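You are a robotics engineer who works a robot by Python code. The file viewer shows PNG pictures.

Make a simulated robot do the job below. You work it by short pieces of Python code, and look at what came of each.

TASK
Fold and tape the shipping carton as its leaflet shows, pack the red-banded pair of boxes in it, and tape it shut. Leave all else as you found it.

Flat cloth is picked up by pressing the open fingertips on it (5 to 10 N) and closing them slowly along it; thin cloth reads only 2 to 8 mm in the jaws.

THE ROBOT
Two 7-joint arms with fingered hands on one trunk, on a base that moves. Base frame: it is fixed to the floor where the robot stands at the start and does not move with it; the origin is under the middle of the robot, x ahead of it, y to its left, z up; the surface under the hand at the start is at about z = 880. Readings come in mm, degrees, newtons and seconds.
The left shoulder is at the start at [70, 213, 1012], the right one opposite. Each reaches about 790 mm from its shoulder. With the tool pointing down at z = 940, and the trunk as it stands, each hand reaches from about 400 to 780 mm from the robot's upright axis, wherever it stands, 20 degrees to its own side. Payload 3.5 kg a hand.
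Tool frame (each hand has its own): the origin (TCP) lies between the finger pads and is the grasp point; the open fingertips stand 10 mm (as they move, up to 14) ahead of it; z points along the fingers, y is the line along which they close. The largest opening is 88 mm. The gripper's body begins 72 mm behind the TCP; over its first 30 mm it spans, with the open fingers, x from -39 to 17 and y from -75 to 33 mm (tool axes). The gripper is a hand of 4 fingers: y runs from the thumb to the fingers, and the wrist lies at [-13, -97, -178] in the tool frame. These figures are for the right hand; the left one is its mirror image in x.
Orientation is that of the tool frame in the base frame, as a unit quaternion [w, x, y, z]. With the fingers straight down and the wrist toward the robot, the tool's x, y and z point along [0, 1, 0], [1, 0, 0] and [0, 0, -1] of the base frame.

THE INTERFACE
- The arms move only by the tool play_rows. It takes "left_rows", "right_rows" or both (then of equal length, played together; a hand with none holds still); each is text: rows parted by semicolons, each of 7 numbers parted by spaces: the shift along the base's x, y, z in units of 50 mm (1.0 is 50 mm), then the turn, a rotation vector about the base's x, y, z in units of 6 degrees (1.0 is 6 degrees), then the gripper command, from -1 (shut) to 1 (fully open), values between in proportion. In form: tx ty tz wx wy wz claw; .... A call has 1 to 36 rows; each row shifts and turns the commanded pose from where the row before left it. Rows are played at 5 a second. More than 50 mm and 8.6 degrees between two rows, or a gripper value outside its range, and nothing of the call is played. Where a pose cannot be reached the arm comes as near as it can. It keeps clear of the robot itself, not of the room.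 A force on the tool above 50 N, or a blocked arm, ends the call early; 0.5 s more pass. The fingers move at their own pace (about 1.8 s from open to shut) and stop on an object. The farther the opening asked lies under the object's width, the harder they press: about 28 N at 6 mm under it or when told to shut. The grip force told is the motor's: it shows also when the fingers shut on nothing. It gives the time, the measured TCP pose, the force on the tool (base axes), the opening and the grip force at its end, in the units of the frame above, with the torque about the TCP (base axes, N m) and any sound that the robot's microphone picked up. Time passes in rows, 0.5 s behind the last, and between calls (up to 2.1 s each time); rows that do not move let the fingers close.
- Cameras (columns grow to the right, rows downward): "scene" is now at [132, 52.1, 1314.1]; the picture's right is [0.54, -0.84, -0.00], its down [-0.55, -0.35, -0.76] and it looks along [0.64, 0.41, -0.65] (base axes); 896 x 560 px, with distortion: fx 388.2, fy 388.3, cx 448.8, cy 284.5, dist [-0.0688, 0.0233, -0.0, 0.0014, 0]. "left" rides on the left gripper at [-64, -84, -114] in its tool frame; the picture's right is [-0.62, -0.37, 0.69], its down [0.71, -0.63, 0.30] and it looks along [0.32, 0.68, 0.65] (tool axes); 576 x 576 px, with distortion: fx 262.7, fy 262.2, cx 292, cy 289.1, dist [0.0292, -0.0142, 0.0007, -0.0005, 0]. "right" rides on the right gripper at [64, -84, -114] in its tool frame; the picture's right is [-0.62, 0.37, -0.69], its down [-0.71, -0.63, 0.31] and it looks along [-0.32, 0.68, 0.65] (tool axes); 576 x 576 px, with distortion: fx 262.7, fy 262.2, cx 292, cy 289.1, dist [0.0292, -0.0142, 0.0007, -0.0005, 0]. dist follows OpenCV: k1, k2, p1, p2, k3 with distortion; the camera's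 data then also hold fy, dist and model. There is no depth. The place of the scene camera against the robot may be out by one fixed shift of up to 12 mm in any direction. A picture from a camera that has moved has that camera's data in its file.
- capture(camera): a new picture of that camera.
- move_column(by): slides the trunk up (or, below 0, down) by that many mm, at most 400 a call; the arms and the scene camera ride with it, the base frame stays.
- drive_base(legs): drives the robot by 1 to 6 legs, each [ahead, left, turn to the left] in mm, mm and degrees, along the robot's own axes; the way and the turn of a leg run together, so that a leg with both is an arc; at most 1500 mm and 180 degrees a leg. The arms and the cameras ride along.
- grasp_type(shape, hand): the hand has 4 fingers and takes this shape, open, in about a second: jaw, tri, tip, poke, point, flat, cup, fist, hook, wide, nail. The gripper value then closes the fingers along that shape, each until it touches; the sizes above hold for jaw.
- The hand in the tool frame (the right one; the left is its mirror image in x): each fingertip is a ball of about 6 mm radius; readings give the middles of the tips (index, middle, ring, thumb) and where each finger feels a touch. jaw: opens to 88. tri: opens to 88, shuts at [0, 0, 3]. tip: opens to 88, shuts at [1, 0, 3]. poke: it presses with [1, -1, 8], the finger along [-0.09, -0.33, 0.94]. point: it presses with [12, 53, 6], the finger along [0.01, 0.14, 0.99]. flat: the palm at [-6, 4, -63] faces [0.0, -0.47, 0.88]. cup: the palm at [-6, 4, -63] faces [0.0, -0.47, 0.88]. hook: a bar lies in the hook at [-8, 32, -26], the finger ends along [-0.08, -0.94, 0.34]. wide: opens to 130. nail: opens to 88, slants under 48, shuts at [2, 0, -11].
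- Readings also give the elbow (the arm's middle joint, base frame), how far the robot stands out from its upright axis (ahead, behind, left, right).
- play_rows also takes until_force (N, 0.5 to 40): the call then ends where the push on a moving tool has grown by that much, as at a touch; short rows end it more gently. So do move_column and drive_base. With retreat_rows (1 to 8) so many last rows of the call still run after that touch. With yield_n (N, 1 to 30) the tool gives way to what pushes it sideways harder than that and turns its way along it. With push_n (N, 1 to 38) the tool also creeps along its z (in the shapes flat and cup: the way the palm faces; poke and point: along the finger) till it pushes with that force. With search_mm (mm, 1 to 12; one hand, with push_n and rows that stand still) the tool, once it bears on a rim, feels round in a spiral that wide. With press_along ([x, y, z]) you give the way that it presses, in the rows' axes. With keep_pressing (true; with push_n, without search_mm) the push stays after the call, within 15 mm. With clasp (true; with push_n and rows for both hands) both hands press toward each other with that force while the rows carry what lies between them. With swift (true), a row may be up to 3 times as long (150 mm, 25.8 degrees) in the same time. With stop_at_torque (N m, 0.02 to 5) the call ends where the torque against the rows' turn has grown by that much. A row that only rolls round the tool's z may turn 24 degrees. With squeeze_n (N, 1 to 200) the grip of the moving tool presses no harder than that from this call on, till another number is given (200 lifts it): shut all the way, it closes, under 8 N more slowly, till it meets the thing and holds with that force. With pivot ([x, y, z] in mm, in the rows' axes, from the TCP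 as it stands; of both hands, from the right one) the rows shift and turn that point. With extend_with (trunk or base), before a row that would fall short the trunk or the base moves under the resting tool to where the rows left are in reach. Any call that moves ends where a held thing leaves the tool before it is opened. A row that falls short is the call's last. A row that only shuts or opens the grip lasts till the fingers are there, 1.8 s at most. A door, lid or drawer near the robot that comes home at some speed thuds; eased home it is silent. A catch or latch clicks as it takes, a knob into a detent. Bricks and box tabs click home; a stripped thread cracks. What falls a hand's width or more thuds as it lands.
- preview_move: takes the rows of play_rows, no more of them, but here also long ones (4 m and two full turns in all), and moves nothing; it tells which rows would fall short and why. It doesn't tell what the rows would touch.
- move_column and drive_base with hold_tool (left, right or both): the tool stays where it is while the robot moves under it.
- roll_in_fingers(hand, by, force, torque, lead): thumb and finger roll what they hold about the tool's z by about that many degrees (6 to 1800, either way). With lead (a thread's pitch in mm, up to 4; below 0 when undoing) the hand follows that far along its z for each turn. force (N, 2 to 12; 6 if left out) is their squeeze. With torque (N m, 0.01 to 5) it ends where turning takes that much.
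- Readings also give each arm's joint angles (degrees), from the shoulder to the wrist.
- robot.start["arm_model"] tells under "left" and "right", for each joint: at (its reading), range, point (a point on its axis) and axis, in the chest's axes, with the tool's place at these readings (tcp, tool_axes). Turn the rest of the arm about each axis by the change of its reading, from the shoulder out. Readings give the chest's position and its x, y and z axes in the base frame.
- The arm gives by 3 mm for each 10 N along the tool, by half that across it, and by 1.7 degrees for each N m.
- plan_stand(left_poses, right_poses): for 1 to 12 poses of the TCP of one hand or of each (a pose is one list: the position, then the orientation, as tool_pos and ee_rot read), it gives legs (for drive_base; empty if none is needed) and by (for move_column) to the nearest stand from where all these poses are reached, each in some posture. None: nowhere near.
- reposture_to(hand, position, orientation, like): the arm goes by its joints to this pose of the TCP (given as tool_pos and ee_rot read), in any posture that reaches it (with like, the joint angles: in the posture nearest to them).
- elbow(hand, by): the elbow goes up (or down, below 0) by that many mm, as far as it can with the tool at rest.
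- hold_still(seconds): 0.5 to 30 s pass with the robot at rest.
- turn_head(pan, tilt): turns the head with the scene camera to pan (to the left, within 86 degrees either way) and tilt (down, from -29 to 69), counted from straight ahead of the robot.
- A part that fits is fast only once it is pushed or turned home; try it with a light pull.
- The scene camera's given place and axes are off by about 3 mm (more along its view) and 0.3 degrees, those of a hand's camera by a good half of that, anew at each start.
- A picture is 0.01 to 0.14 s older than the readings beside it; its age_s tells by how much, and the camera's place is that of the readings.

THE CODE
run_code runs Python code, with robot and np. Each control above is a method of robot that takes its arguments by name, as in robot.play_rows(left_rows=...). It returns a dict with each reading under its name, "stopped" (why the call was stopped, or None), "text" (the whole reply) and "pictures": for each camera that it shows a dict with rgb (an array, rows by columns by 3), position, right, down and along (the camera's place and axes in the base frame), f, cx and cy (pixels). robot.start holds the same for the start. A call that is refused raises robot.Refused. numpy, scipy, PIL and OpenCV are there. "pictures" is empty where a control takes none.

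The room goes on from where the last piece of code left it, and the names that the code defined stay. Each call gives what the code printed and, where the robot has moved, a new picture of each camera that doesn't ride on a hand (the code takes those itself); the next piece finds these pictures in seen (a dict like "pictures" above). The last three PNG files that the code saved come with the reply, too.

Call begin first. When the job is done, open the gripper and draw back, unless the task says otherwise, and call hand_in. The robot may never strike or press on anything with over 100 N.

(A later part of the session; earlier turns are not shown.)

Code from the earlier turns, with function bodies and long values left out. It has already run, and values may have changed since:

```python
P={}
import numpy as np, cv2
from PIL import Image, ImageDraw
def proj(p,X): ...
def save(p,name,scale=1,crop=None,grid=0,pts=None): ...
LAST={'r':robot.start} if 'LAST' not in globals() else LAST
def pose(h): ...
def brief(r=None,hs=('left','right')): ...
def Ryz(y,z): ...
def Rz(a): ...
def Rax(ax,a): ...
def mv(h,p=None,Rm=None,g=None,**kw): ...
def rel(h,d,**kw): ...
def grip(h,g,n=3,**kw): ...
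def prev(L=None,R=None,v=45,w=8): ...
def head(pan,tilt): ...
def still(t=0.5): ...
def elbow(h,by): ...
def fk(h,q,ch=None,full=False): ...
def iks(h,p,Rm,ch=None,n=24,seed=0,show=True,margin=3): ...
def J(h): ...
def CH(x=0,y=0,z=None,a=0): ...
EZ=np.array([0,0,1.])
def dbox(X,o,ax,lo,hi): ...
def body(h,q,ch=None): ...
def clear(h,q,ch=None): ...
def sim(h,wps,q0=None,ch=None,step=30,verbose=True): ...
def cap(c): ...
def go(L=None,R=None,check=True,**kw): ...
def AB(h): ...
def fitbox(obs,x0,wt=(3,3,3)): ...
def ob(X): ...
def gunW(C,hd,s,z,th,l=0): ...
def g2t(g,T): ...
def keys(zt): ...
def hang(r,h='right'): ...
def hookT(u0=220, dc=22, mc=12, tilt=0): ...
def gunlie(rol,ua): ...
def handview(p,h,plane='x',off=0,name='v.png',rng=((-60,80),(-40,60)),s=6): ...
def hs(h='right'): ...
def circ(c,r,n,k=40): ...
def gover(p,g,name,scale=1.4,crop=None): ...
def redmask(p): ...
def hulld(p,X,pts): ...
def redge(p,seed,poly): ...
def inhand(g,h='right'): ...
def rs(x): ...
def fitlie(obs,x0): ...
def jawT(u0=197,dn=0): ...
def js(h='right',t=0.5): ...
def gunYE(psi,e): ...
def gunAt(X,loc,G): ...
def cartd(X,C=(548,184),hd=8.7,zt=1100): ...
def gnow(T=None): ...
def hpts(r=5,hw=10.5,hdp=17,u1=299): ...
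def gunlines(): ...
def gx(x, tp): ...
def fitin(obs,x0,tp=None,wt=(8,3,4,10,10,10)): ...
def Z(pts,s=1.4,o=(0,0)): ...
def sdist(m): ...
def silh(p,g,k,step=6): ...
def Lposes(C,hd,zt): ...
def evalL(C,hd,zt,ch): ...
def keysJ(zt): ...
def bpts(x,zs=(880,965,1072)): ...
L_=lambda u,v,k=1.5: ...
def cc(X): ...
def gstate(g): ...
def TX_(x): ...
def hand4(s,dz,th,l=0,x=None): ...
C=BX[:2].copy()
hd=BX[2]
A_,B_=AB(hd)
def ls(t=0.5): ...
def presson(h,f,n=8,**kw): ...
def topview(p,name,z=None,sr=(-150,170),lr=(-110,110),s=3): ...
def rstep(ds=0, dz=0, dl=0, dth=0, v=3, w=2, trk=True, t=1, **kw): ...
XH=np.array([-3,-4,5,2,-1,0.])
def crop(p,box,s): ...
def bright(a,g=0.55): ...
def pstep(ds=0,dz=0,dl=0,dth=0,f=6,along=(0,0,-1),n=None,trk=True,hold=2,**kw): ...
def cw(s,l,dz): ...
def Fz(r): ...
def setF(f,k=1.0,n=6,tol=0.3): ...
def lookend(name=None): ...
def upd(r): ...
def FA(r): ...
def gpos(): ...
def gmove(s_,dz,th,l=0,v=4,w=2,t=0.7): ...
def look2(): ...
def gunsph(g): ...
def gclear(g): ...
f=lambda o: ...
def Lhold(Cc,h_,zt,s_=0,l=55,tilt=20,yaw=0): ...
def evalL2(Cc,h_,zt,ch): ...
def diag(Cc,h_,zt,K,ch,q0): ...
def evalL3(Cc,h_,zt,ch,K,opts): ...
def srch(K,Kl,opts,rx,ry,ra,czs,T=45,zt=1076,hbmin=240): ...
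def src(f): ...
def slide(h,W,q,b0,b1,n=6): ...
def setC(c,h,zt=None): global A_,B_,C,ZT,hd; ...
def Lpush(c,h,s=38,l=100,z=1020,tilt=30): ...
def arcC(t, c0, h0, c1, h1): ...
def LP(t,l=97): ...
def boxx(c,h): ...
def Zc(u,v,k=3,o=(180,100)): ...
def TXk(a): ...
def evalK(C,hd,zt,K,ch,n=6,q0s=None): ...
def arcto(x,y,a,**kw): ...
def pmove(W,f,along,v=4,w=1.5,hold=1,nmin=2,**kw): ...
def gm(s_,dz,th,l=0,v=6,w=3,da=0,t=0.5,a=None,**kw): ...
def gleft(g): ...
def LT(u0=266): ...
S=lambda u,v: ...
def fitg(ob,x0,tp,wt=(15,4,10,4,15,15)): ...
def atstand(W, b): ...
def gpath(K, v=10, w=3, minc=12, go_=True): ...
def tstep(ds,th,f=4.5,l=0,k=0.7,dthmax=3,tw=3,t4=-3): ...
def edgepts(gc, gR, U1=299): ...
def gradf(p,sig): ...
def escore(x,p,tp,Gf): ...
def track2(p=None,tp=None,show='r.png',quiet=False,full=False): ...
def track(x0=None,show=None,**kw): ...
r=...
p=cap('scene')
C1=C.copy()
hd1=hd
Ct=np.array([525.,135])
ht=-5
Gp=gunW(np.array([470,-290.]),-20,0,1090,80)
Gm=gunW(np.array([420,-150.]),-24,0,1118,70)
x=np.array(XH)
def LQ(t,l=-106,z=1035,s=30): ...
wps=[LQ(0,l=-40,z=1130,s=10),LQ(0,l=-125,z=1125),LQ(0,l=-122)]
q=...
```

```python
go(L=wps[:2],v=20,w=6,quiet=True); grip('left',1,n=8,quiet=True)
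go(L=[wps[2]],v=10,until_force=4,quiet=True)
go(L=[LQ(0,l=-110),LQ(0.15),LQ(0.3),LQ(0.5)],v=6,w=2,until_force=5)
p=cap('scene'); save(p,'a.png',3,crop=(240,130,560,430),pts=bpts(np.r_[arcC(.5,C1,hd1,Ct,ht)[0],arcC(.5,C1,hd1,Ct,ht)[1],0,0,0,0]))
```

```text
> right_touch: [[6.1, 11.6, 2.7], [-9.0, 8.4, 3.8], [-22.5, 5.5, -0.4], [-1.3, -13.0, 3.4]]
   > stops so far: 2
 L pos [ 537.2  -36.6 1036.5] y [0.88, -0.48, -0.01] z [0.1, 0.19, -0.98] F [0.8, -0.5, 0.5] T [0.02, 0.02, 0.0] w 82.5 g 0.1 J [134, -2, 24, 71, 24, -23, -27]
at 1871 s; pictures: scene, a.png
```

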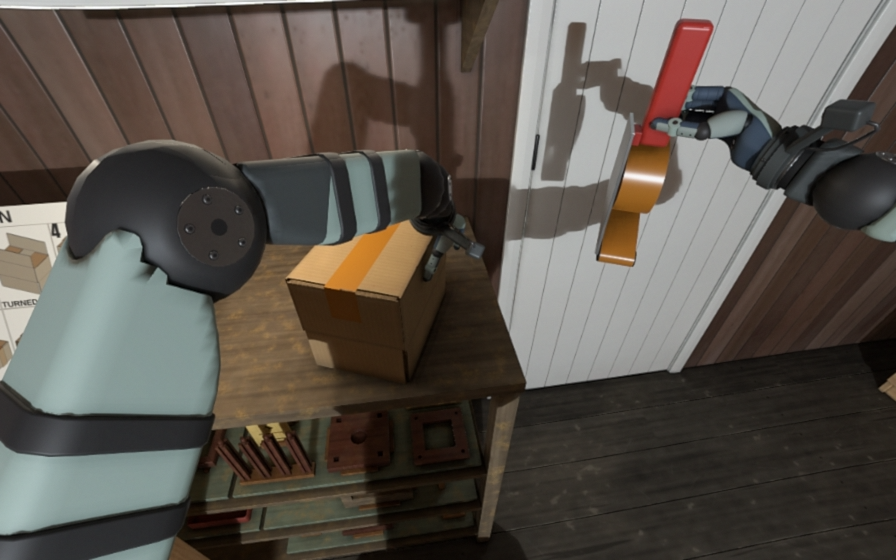

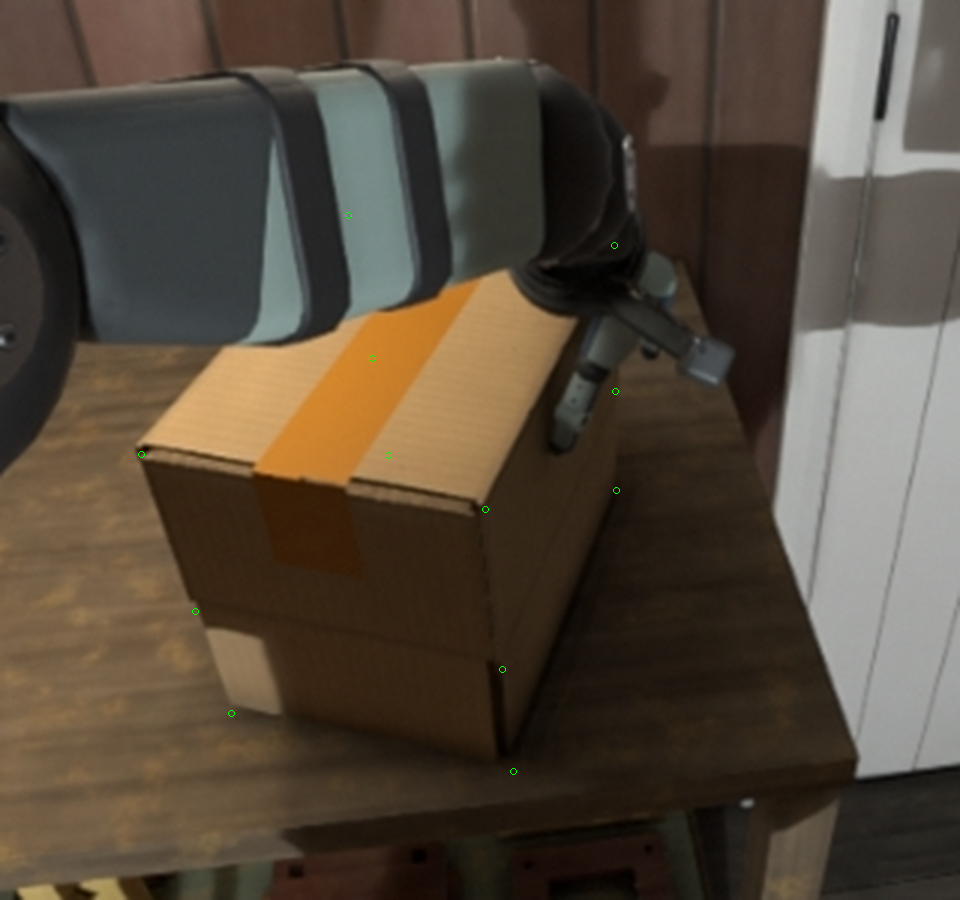

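```python
go(L=[LQ(t) for t in (0.65,0.8,0.95,1.1)],v=6,w=2,until_force=5,quiet=True)
go(L=[LQ(1.1,l=-120),LQ(1.1,l=-120,z=1130)],v=15,quiet=True)
mv('left',[440,290,1150],Ryz([1,0,0],-EZ),v=25,w=6)
head(15,42)
p=cap('scene'); P['m4']=p; c_,h2=arcC(1.1,C1,hd1,Ct,ht); print(c_,h2); save(p,'a.png',3,crop=(220,130,540,430),pts=bpts(np.r_[c_,h2,0,0,0,0]))
```

```text
> right_touch: [[6.1, 12.1, 2.3], [-9.1, 8.7, 2.9], [-22.2, 4.8, -2.0], [-1.2, -12.1, 2.8]]
   > stops so far: 2
 L pos [ 442.   289.7 1150.8] y [1.0, 0.0, 0.0] z [0.0, 0.0, -1.0] F [-0.3, -0.4, 0.1] T [-0.03, 0.02, -0.01] w 82.5 g 0.0 J [170, 43, 18, 93, 55, -24, -42]
[521.1 147.5] -2.836744303253017
at 1882 s; pictures: scene, a.png
```

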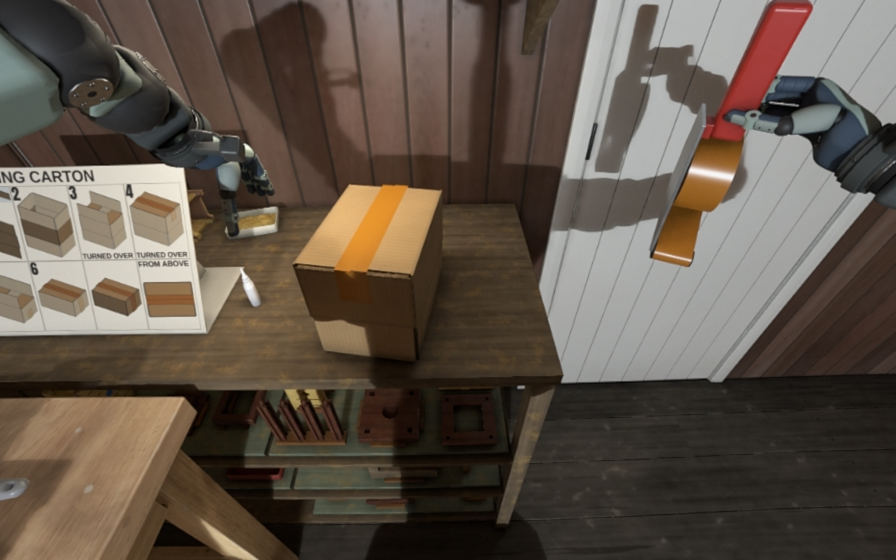

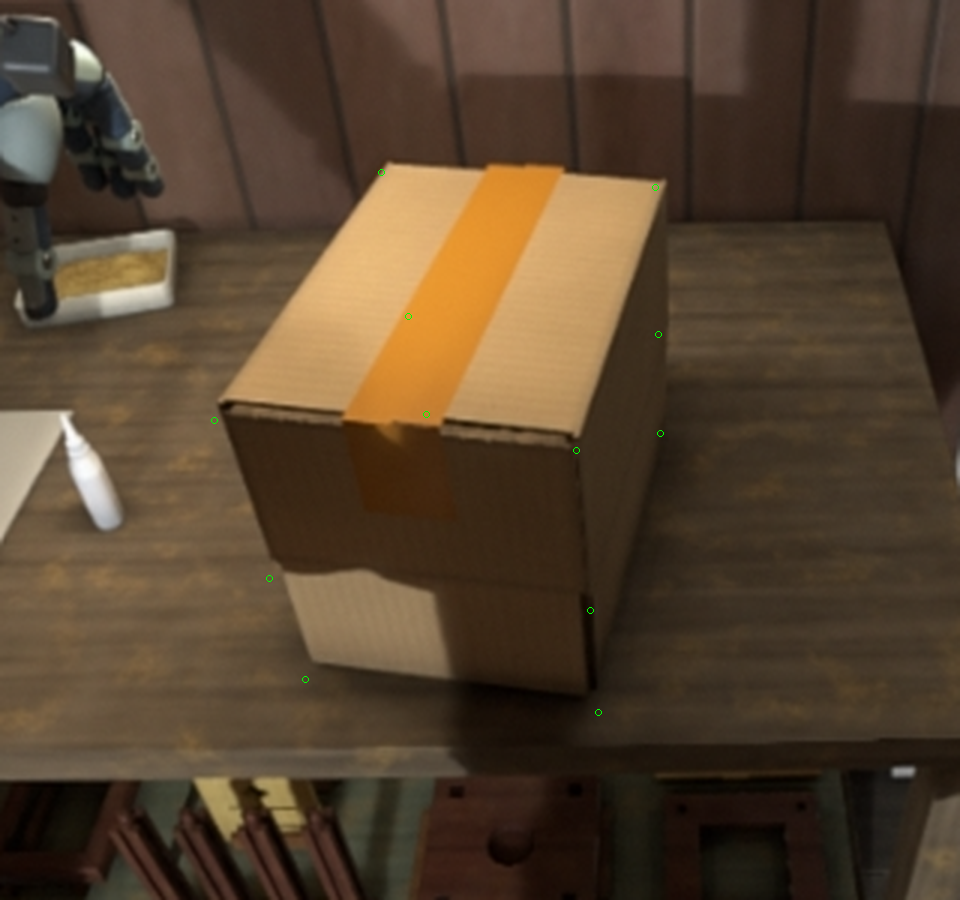

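```python
p=P['m4']; S=lambda u,v:Zc(u,v,3,(220,130))
obs=[(p,(-1,1,1074),S(222,403)),(p,(1,1,1074),S(388,163)),(p,(1,-1,1074),S(665,181)),(p,(-1,-1,1074),S(580,436)),(p,(-1,-1,965),S(590,595))]
BX=fitbox(obs,np.r_[c_,h2,0,0,0,0],wt=(1,1,1)); C1=BX[:2].copy(); hd1=BX[2]; Ct=C1+[0,55]; ht=hd1+1
elbow('left',-100)
def LQ(t,l=-106,z=1035,s=0):
    c=C1+(Ct-C1)*t; a,b=AB(hd1); return np.r_[c,z]+a*s+b*l, Rz(-13)@Rax(a,12)@Ryz(a,-EZ)
go(L=[LQ(0,l=-60,z=1130),LQ(0,l=-125,z=1125)],v=25,w=6,quiet=True)
go(L=[LQ(0,l=-122)],v=10,until_force=4,quiet=True)
go(L=[LQ(0,l=-110),LQ(1.0)],v=6,w=2,until_force=5,quiet=True)
go(L=[LQ(1,l=-120),LQ(1,l=-120,z=1130)],v=15,quiet=True)
mv('left',[400,300,1130],Rax([1,0,0],-15)@Ryz([1,0,0],-EZ),v=25,w=6)
p=cap('scene'); P['m4']=p; save(p,'a.png',3,crop=(200,130,520,430),pts=bpts(np.r_[Ct,ht,0,0,0,0]))
```

```text
box [529.6 147.5  -3.6  -1.1   0.6   0.2  -0.3] res [-1, 0, 1, 0, -1, -1, 0, -1, 0, 1]
   > left hand out of reach, approached as far as the arm can: row 1
   > right_touch: [[5.7, 12.3, 2.8], [-9.3, 8.7, 2.5], [-22.6, 4.6, -1.5], [-1.3, -12.0, 3.2]]
   > stops so far: 2
elbow [116.6, 394.5, 1287.5]
 L pos [ 442.4  290.1 1150.3] y [1.0, 0.0, 0.0] z [0.0, -0.0, -1.0] F [0.3, -0.1, -0.6] T [-0.02, 0.01, 0.0] w 82.5 g 0.0 J [154, 56, 54, 87, 80, -10, -53]
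   > right_touch: [[5.7, 11.6, 2.8], [-8.2, 8.5, 3.1], [-22.3, 6.2, -2.4], [0.5, -11.7, 1.9]]
   > stops so far: 2
 L pos [ 399.5  300.4 1130.5] y [1.0, -0.0, 0.0] z [0.0, -0.26, -0.96] F [-0.2, 0.2, 0.5] T [0.02, -0.03, 0.0] w 82.5 g 0.0 J [166, 71, 47, 97, 79, -15, -49]
at 1898 s; pictures: scene, a.png
```

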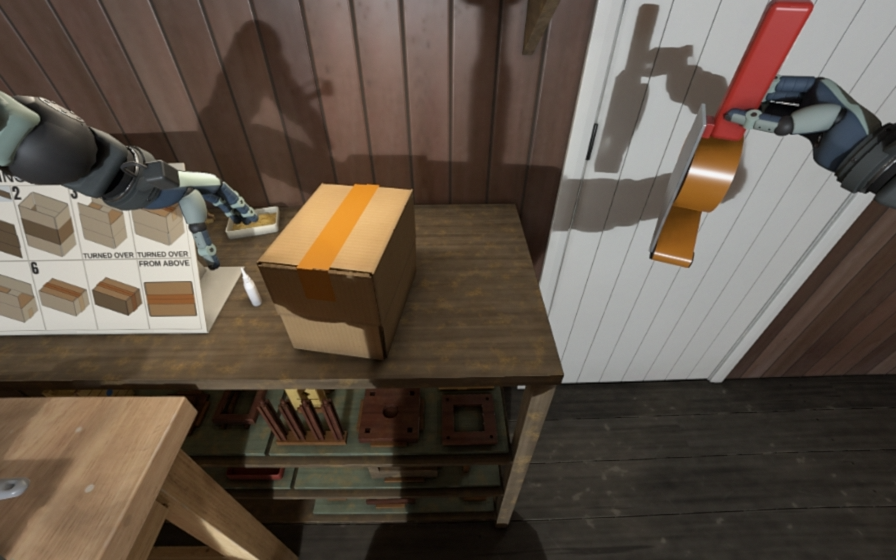

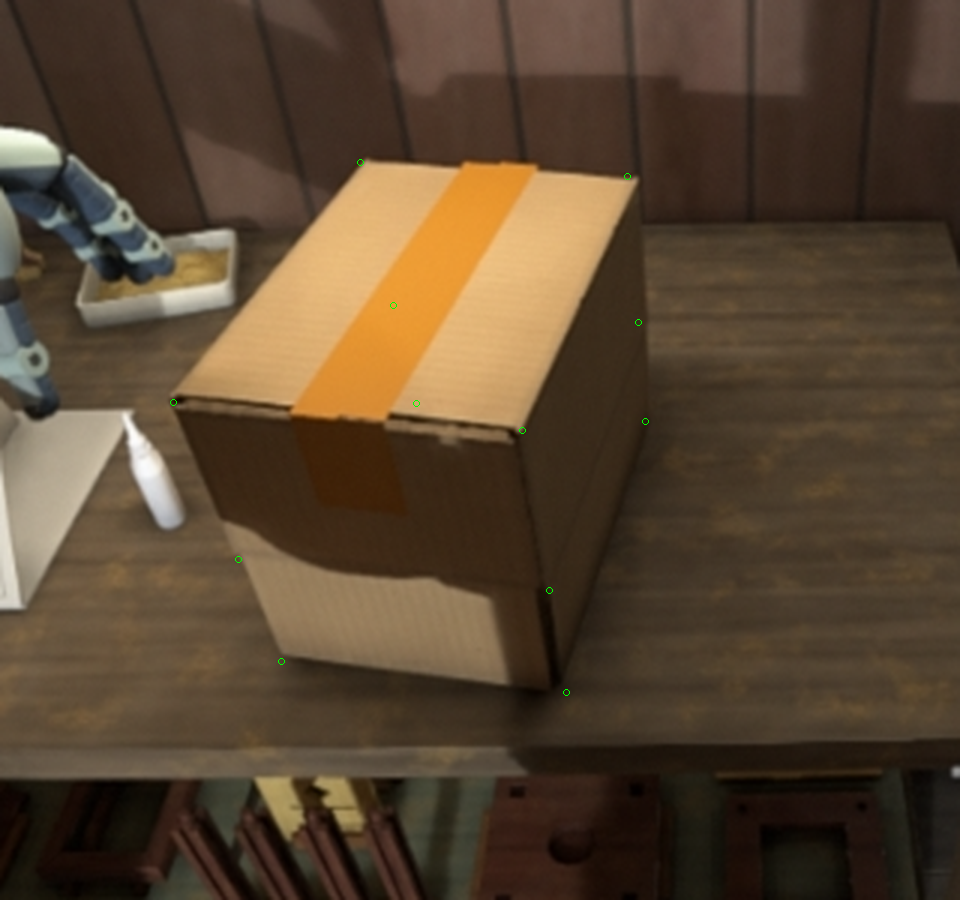

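```python
setC([531,201],-3.5,1074); BX=np.array([531,201,-3.5,0,0,0,0.])
gstate(track())
g0=gx(XH,pose('right')); Gp=gunW(np.array([455,-290.]),-10,0,960,92)
go(R=[g2t(Gp,TX_(XH))],v=15,w=3,quiet=True,check=False)
B3=(70,-150,10)
b0=np.array(LAST['r']['robot x, y, heading']); cz=LAST['r']['chest position'][2]
for t in (0.33,0.66,1):
    b=b0+(np.array(B3)-b0)*t; ch=CH(b[0],b[1],cz,b[2]); print([{k:round(v) for k,v in clear(h,J(h),ch).items() if v<70} for h in ('left','right')],np.round(fk('left',J('left'),ch)[0]),np.round(fk('right',J('right'),ch)[0]))
E0=np.array([755,-135,880.]); PSI=103
def GL(e,lift=0,out=0): 
    G=gunYE(PSI,e); return gunAt(E0+EZ*lift-np.array([-0.09,1,0])*out,(58,27,30),G)
ch=CH(B3[0],B3[1],cz,B3[2]); q=J('right')
for g_ in (GL(90,90,25),GL(90,0,12),GL(70),GL(45),GL(20),GL(0)):
    q,*_=sim('right',[g2t(g_,TX_(XH))],q,ch); X,rr=body('right',q,ch); print('    carton',round((dbox(X,np.r_[C,880],[A_,B_,EZ],(-125,-88,0),(125,88,196))-rr).min()))
```

```text
inhand [-1.6 -1.8  2.6  0.8  6.9 15.8] sc 58  roller s,l,dz [ -41.5 -492.8   15.1] theta 84.1 n tilt(A,Z) [17.  -0.9]
[{}, {}] [ 420.  314. 1135.] [ 580. -269. 1161.]
[{}, {}] [ 438.  324. 1135.] [ 668. -236. 1161.]
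[{}, {}] [ 450.  327. 1135.] [ 748. -199. 1161.]
 sim right: err 0 margin 36 q [78, 42, 109, 58, 10, -40, -30] elb [ 436. -483. 1090.] {}
    carton 373
 sim right: err 0 margin 40 q [70, 38, 103, 53, -2, -43, -31] elb [ 436. -465. 1051.] {}
    carton 359
 sim right: err 0 margin 50 q [86, 37, 88, 64, 8, -27, -36] elb [ 449. -458. 1109.] {}
    carton 293
 sim right: err 0 margin 49 q [100, 26, 75, 66, 23, -14, -40] elb [ 463. -405. 1168.] {}
    carton 208
 sim right: err 0 margin 29 q [105, 6, 64, 57, 37, -7, -42] elb [ 460. -306. 1195.] {}
    carton 110
 sim right: err 0 margin 8 q [101, -15, 52, 35, 47, -11, -47] elb [ 430. -204. 1168.] {}
    carton 52
at 1901 s; pictures: scene
```

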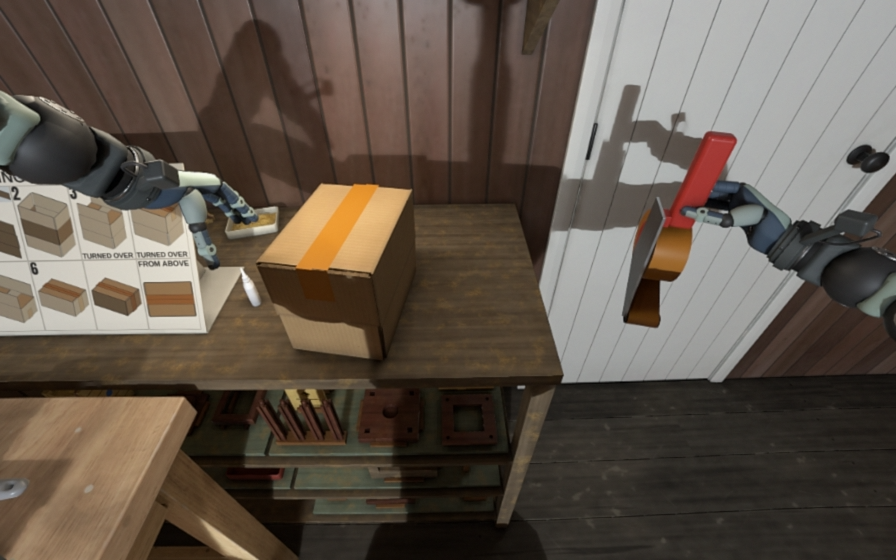

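```python
B3=(85,-140,17)
b0=np.array(LAST['r']['robot x, y, heading'])
for t in (0.33,0.66,1):
    b=b0+(np.array(B3)-b0)*t; ch=CH(b[0],b[1],cz,b[2]); print([{k:round(v) for k,v in clear(h,J(h),ch).items() if v<70} for h in ('left','right')],np.round(fk('left',J('left'),ch)[0]),np.round(fk('right',J('right'),ch)[0]))
arcto(*B3); head(-15,50); gstate(track())
go(R=[g2t(GL(90,90,25),TX_(XH))],v=15,w=3,quiet=True); g=track()
p=cap('scene'); P['m5']=p
im=gover(p,g,None,2.5,crop=(250,60,650,440)); d=ImageDraw.Draw(im)
for x_ in range(400,940,50):
    uv=(np.array(proj(p,np.array([x_,-165+(x_-399)*45/533,880.])))+0.5-[250,60])*2.5; d.ellipse([uv[0]-2,uv[1]-2,uv[0]+2,uv[1]+2],fill=(0,255,255))
im.save('a.png')
```

```text
[{}, {}] [ 410.  337. 1135.] [ 593. -239. 1161.]
[{}, {}] [ 413.  364. 1135.] [ 686. -175. 1161.]
[{}, {}] [ 404.  379. 1135.] [ 764. -106. 1161.]
base [92.3, -139.6, 16.5] None
inhand [-3.5 -1.4  2.1  0.8  7.8 13.3] sc 61  roller s,l,dz [ 236.8 -294.3 -119.1] theta 89.8 n tilt(A,Z) [-21.4   1.1]
inhand [-1.6 -1.8  4.7  0.8  8.8 14.1] sc 63
at 1907 s; pictures: scene, a.png
```

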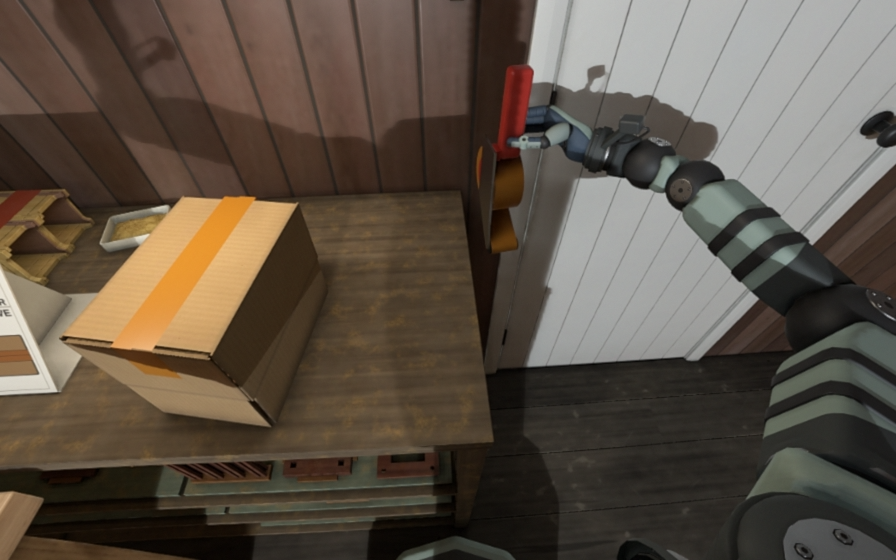

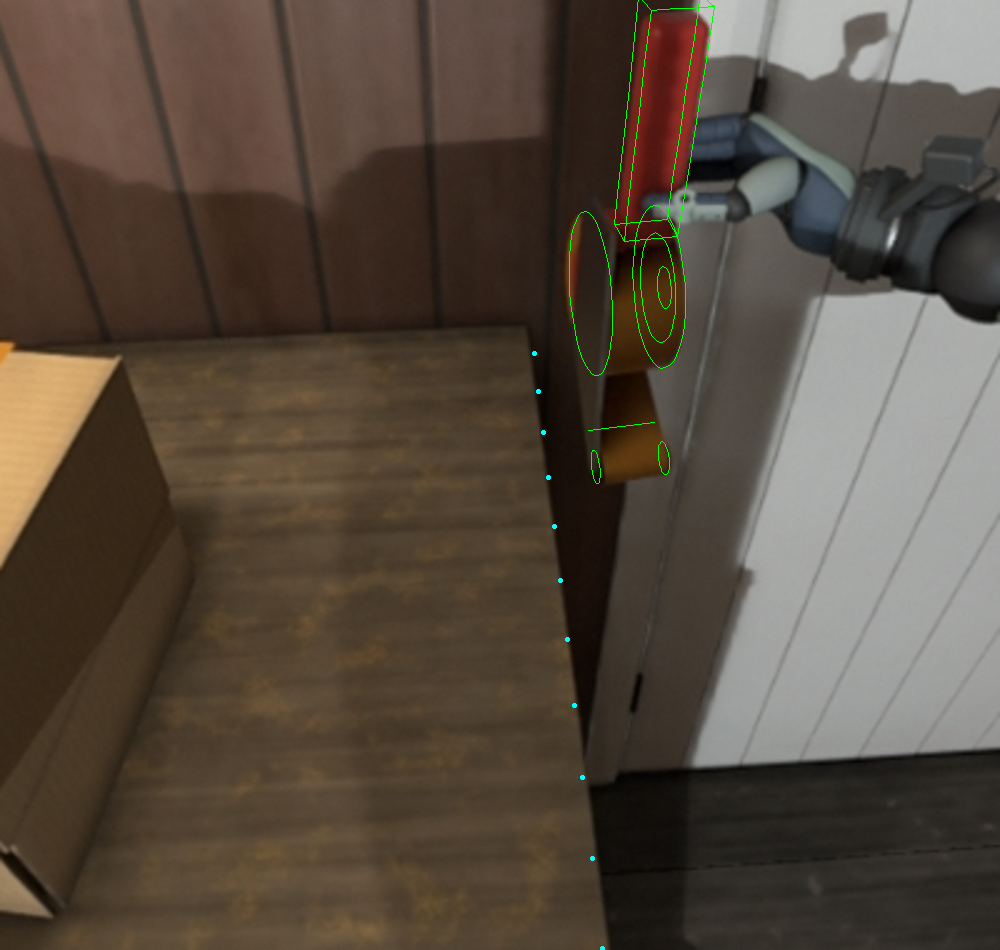

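```python
def glean(e,lift=0,out=0,tw=None,a=None,v=8,w=3,**kw):
    x=np.array(XH,float)
    if tw is not None: x[4]=tw
    if a is not None: x[5]=a
    r=go(R=[g2t(GL(e,lift,out),TX_(x))],v=v,w=w,quiet=True,check=False,**kw); r=still(0.5); g=track()
    print(' e',round(np.degrees(np.arcsin(g[1][2,0])),1),'roller',np.round(g[0]),'F',r['right_mean force'],'T',r['right_wrist_torque'],r['stopped']); return g
glean(90,0,12,until_force=4); glean(80,tw=6,a=12); glean(68,tw=4,a=10); g=glean(54,tw=2,a=9)
p=cap('scene'); gover(p,g,'a.png',3,crop=(330,80,630,340))
```

```text
inhand [-3.  -1.   2.5  0.8  8.2 14.8] sc 64  e 89.4 roller [ 736. -185.  821.] F [-0.18, 0.01, -4.14] T [-0.01, 0.09, 0.01] None
inhand [-3.7 -1.4  3.   0.9  4.8 15.6] sc 62  e 78.0 roller [ 726. -186.  831.] F [-0.17, -1.33, -3.84] T [-0.07, 0.04, -0.03] None
inhand [ 0.4 -2.1  1.9  0.3  3.3 14.4] sc 65  e 67.0 roller [ 723. -193.  843.] F [0.43, -1.38, -3.08] T [-0.07, 0.03, -0.05] None
inhand [-0.2 -2.4  1.3  0.7  1.6 15.1] sc 63  e 53.3 roller [ 722. -202.  856.] F [0.26, -1.5, -2.14] T [-0.14, 0.06, -0.04] None
at 1917 s; pictures: scene, a.png
```

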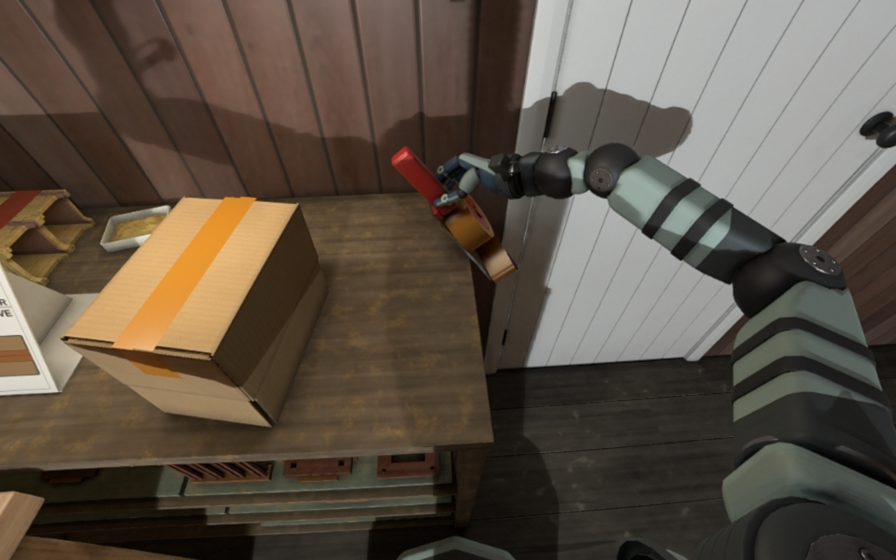

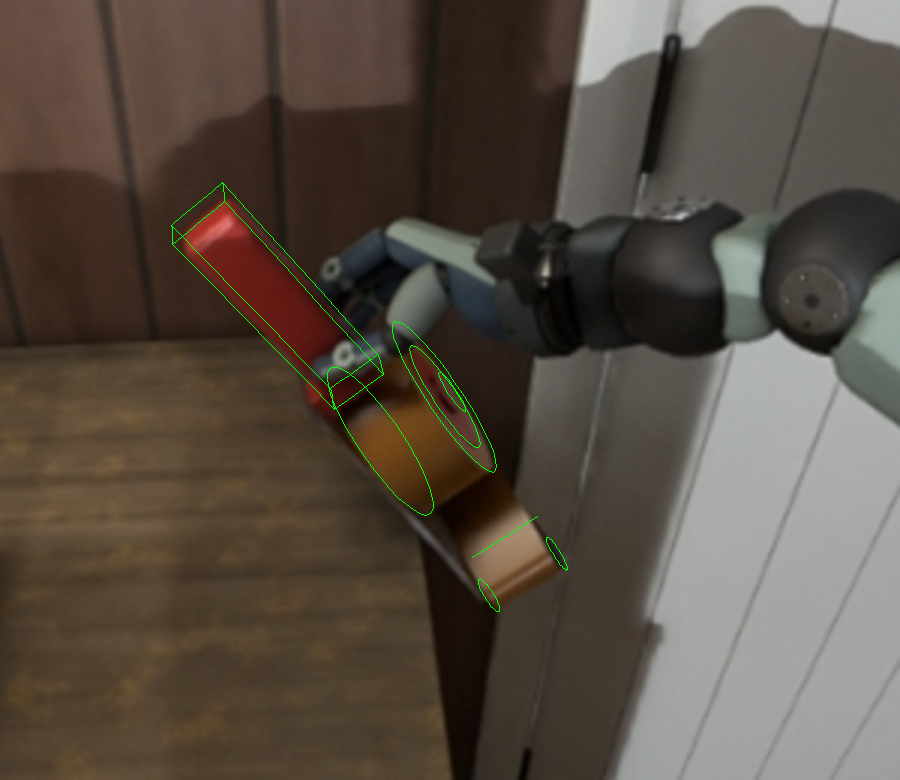

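```python
glean(38,tw=1,a=11); glean(22,tw=0,a=11); glean(8,tw=0,a=11,v=6); g=glean(1,tw=0,a=11,v=3,until_force=4)
print(np.round(g[1].T,2)); brief(hs=('right',))
p=cap('scene'); gover(p,g,'a.png',3,crop=(260,120,560,380))
```

```text
inhand [-0.6 -2.1  1.7  0.1  0.1 14.9] sc 65  e 37.1 roller [ 729. -206.  869.] F [-0.17, -1.92, -2.19] T [-0.14, 0.08, -0.07] None
inhand [-2.3 -1.3  0.7  0.8 -0.3 13.6] sc 63  e 21.5 roller [ 736. -206.  888.] F [-0.25, -0.65, -1.43] T [-0.09, 0.11, -0.08] None
inhand [-2.1 -1.6  2.7  0.2  0.2 11.7] sc 61  e 8.3 roller [ 742. -202.  900.] F [-0.28, 0.38, -0.98] T [-0.07, 0.03, 0.03] None
inhand [-1.6 -1.8  0.5  0.7  1.3 10.5] sc 61  e 2.4 roller [ 742. -198.  906.] F [-0.25, 0.03, -1.33] T [-0.09, 0.06, -0.02] None
[[-0.2  1.   0. ]
 [ 1.   0.2 -0. ]
 [-0.   0.  -1. ]]
 R pos [723.9   2.3 913.5] y [0.91, 0.41, 0.01] z [-0.0, 0.02, -1.0] F [-0.4, 0.9, -1.8] T [-0.09, 0.06, -0.02] w 14.5 g 21.0 J [98, 14, 82, 67, 60, 17, -46]
at 1927 s; pictures: scene, a.png
```

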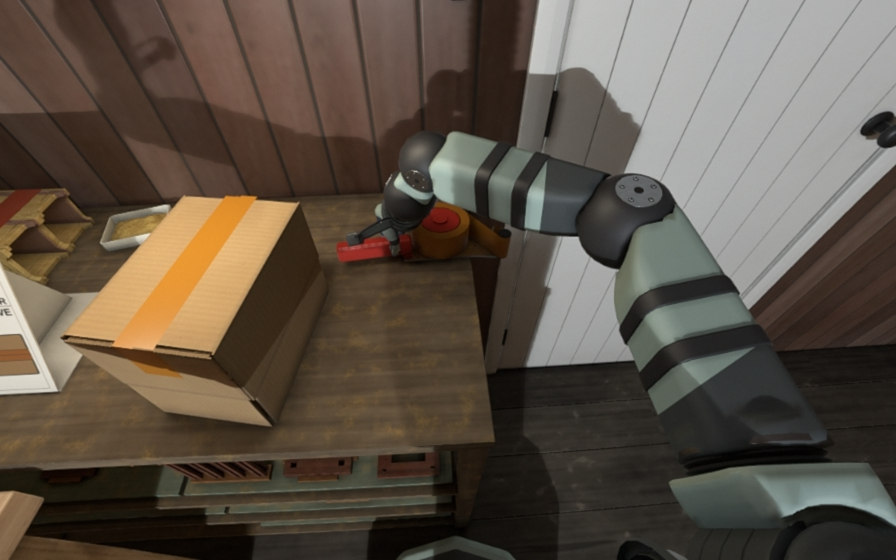

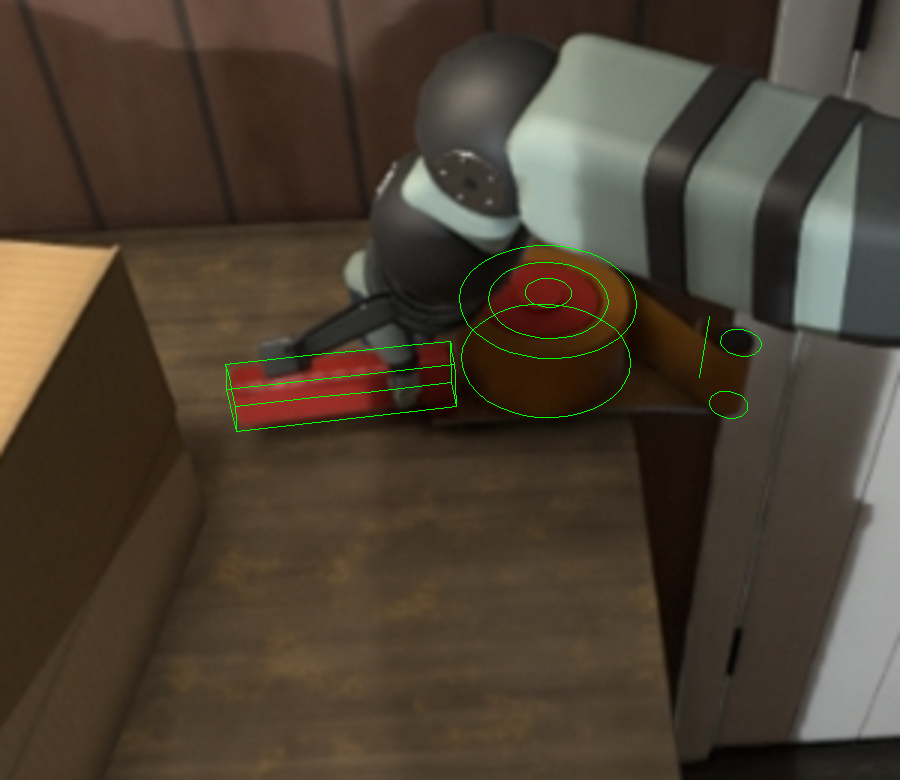

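```python
rel('right',[0,0,-4.5],v=1.5,quiet=True,check=False); js()
grip('right',0.3,n=7,quiet=True); g=track(); GPARK=g; print(np.round(g[0]),np.degrees(np.arctan2(g[1][1,0],g[1][0,0]))); PARKHAND=pose('right')
rel('right',[-10,-20,70],v=12,quiet=True,check=False)
mv('right',[520,-120,1080],Ryz([1,0.25,0],-EZ),v=25,w=6)
p=cap('scene'); gover(p,GPARK,'a.png',3,crop=(260,120,560,380))
```

```text
tips [[6, 15, 3], [-9, 13, 4], [-23, 10, -2], [0, -16, 2]] g 21.3 F [-0.45, 0.73, -0.95] T [-0.06, -0.02, -0.02]
inhand [ 0.1 -2.8  3.  -0.1 -1.1 10.6] sc 61 [ 740. -196.  907.] 103.26854558974202
   > stops so far: 2
 R pos [ 519.9 -118.1 1079.2] y [0.97, 0.24, 0.0] z [0.0, -0.0, -1.0] F [0.2, 0.6, 0.2] T [0.03, -0.01, -0.03] w 56.2 g 0.0 J [150, 28, 69, 129, 71, -10, 12]
at 1936 s; pictures: scene, a.png
```

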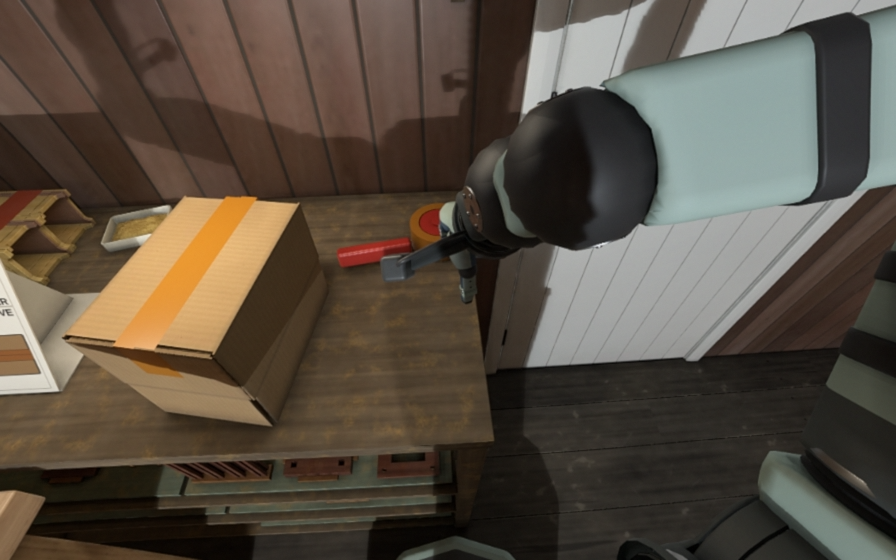

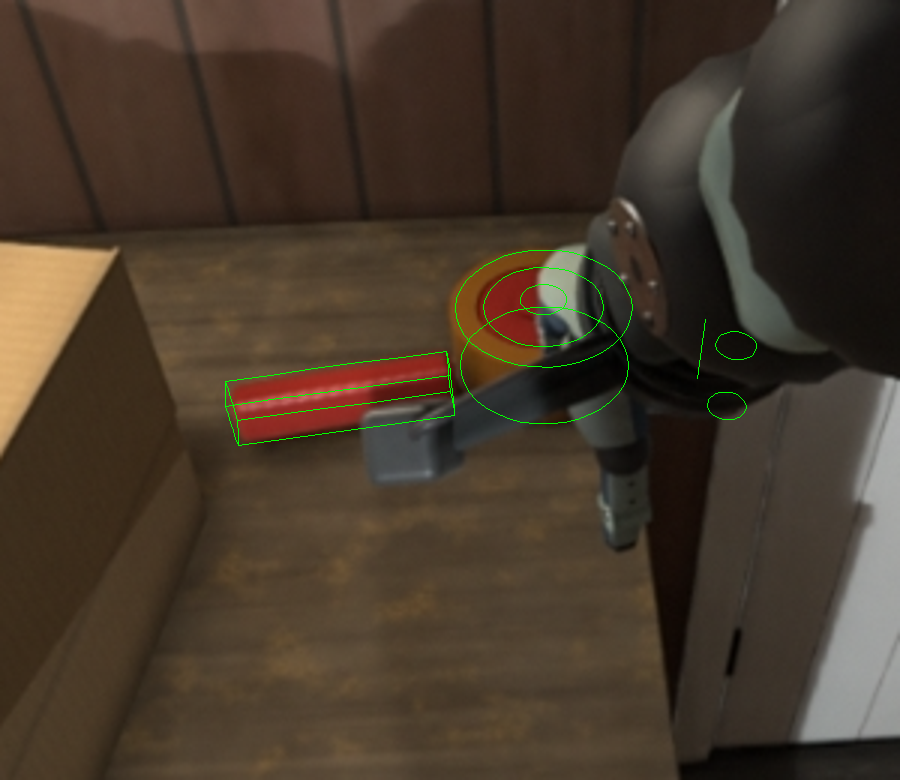

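```python
def CL(h,c,hh,z,th,gap=93):
    p_,G=gunW(np.array(c,float),hh,0,z,th); b=G[:,2]
    return (p_-b*gap,G) if h=='right' else (p_+b*gap,G@np.diag([-1,1,-1]))
c_=(520,95); hh=-2
for base,cz in (((-50,95,0),1125),((-50,95,0),1050),((-90,90,0),1125),((-10,95,0),1125),((-50,95,0),1200)):
    ch=CH(base[0],base[1],cz,base[2])
    for th0 in (25,80):
        span=180 if th0==25 else 90
        K=[(1021,th0),(1090,th0)]+[(1090,th0+a) for a in range(30,span+1,30)]+[(933 if span==180 else 1003,th0+span)]
        Ws=[CL('right',c_,hh,z,t) for z,t in K]; out=[]
        for q0 in iks('right',*Ws[0],ch,n=6,show=False)[:3]:
            q,e,m,cl=sim('right',Ws,q0,ch,step=45,verbose=False); out.append((round(e),round(m),round(min(cl.values())),np.round(q0).astype(int).tolist(),np.round(q).astype(int).tolist()))
        print(base,cz,th0,sorted(out,key=lambda o:o[0]*10-o[1])[:1])
```

```text
(-50, 95, 0) 1125 25 [(0, 29, -28, [57, 36, 96, 64, -55, -48, -48], [95, 29, 65, 55, 43, -70, 66])]
(-50, 95, 0) 1125 80 [(0, 38, 67, [87, 53, 62, 98, -36, -9, -13], [106, 45, 65, 85, 26, -40, 62])]
(-50, 95, 0) 1050 25 [(0, 23, -21, [70, 42, 87, 75, -54, -38, -46], [104, 30, 65, 58, 47, -73, 70])]
(-50, 95, 0) 1050 80 [(0, 38, 67, [98, 57, 63, 103, -26, -6, -8], [114, 45, 69, 84, 33, -45, 64])]
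(-90, 90, 0) 1125 25 [(0, 20, -35, [57, 25, 105, 45, -53, -58, -44], [92, 16, 56, 32, 31, -85, 74])]
(-90, 90, 0) 1125 80 [(0, 49, 67, [85, 47, 65, 86, -35, -12, -8], [104, 37, 66, 72, 26, -47, 60])]
(-10, 95, 0) 1125 25 [(0, 28, -20, [57, 44, 90, 79, -55, -43, -55], [95, 39, 70, 73, 42, -60, 70])]
(-10, 95, 0) 1125 80 [(0, 28, 67, [88, 58, 58, 108, -37, -5, -18], [109, 52, 64, 98, 26, -35, 63])]
(-50, 95, 0) 1200 25 [(0, 29, -25, [46, 25, 110, 47, -53, -65, -51], [86, 24, 63, 45, 38, -71, 62])]
(-50, 95, 0) 1200 80 [(0, 41, 67, [64, 51, 81, 89, -31, -17, -23], [91, 45, 75, 81, 30, -36, 51])]
at 1936 s; pictures: none, as the robot has not moved
```

```python
C1=C.copy(); hd1=hd
def LP(d,l=99,z=1028):
    p_,R_=Lpush(C1-B_[:2]*d,hd1,s=-2,l=l,z=z,tilt=12); return p_,Rz(3)@R_
go(L=[LP(0,l=114,z=1130)],v=20,w=6,quiet=True)
go(L=[LP(0,l=114)],v=10,until_force=4,quiet=True)
go(L=[LP(0,102),LP(104)],v=6,until_force=5)
go(L=[LP(104,l=125),LP(104,l=140,z=1100)],v=12,quiet=True)
head(5,50)
p=cap('scene'); P['m4']=p; save(p,'a.png',3,crop=(200,130,520,460),pts=bpts(np.r_[C1-B_[:2]*104,hd1,0,0,0,0]))
```

```text
> stops so far: 2
 L pos [ 529.   197.6 1030.8] y [1.0, -0.01, -0.0] z [-0.0, -0.21, -0.98] F [-0.2, -0.3, -0.9] T [-0.01, 0.01, -0.01] w 82.7 g 0.1 J [137, 52, 54, 110, 47, -10, -41]
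at 1952 s; pictures: scene, a.png
```

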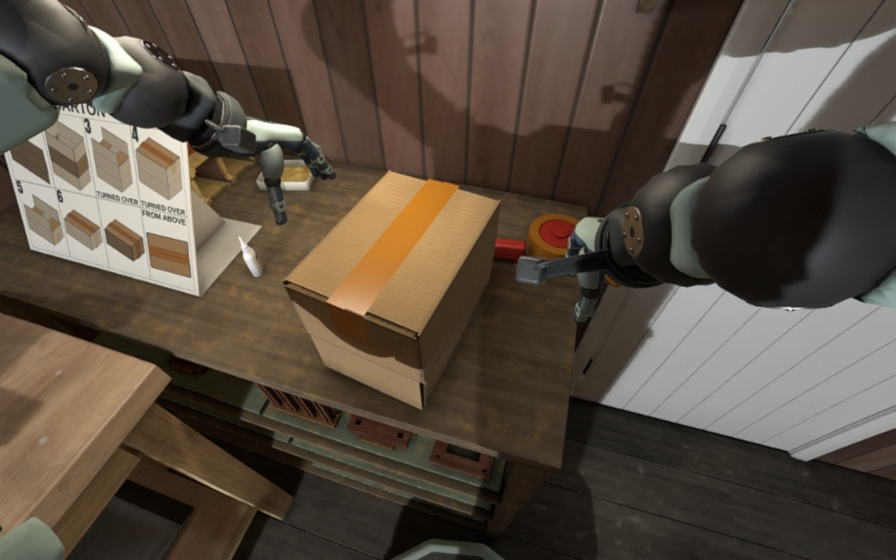

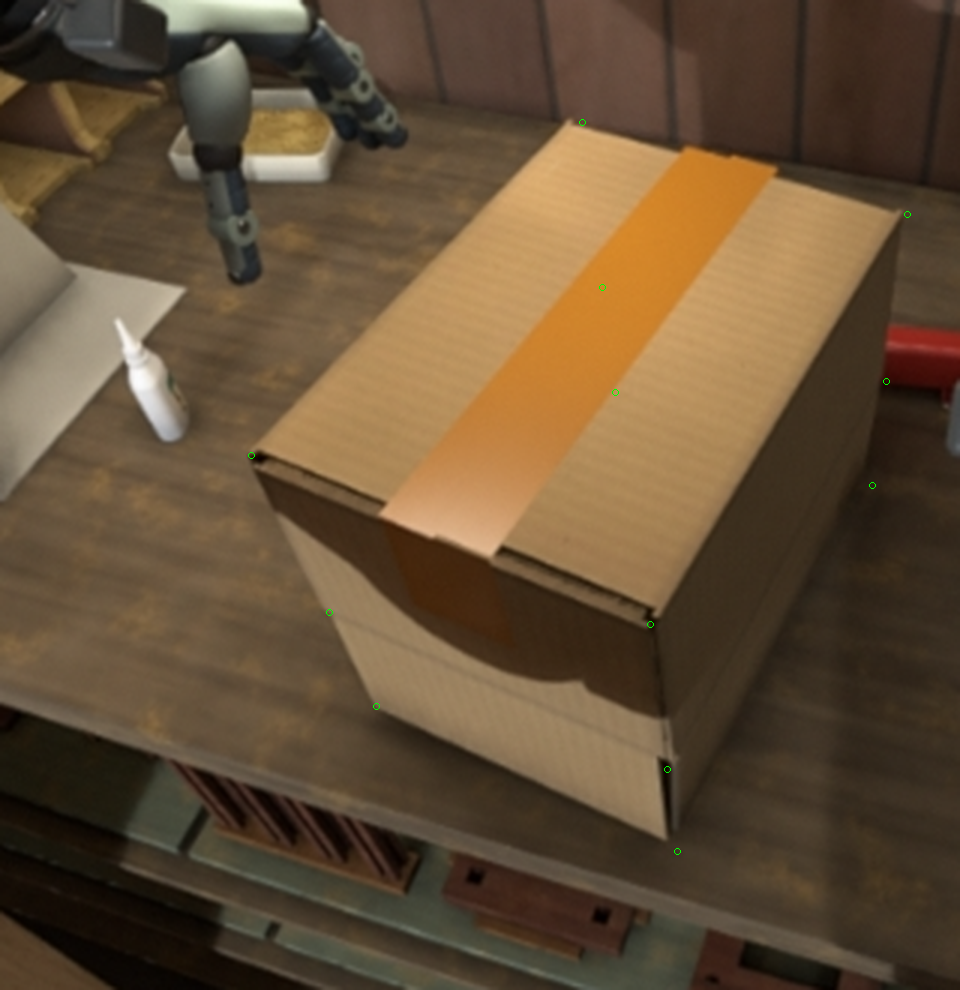

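```python
rel('right',[40,-90,20],v=25,quiet=True)
B4=(-50,95,-2)
b0=np.array(LAST['r']['robot x, y, heading']); cz=LAST['r']['chest position'][2]
for t in (0.33,0.66,1):
    b=b0+(np.array(B4)-b0)*t; ch=CH(b[0],b[1],cz,b[2]); print([{k:round(v) for k,v in clear(h,J(h),ch).items() if v<70} for h in ('left','right')],np.round(fk('left',J('left'),ch)[0]),np.round(fk('right',J('right'),ch)[0]))
arcto(*B4); head(0,45)
WL=CL('left',(526,98),-2.5,1060,80,gap=135); WR=CL('right',(526,98),-2.5,1060,80,gap=135)
sim('left',[WL]); sim('right',[WR]); prev(L=[WL],R=[WR])
p=cap('scene'); P['m4']=p; save(p,'a.png',3,crop=(290,130,610,460))
```

```text
[{}, {}] [ 519.  256. 1102.] [ 499. -189. 1101.]
[{}, {}] [ 503.  281. 1102.] [ 436. -159. 1101.]
[{}, {}] [ 481.  304. 1102.] [ 366. -126. 1101.]
base [-50.0, 100.4, -2.6] None
 sim left: err 0 margin 30 q [85, 62, 74, 93, -26, -23, -9] elb [ 199.  546. 1105.] {'leaflet': 54, 'bottle': 28}
 sim right: err 0 margin 14 q [88, 57, 69, 96, -28, -14, -10] elb [ 184. -358. 1111.] {}
every row is in reach
left fingertips at the last pose, as now bent (base frame): [[580.0, 230.0, 1074.0], [582.0, 228.0, 1060.0], [586.0, 232.0, 1046.0], [481.0, 235.0, 1051.0]]
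right fingertips at the last pose, as now bent (base frame): [[554.0, -34.0, 1071.0], [555.0, -34.0, 1057.0], [559.0, -39.0, 1043.0], [486.0, -33.0, 1054.0]]
at 1957 s; pictures: scene, a.png
```

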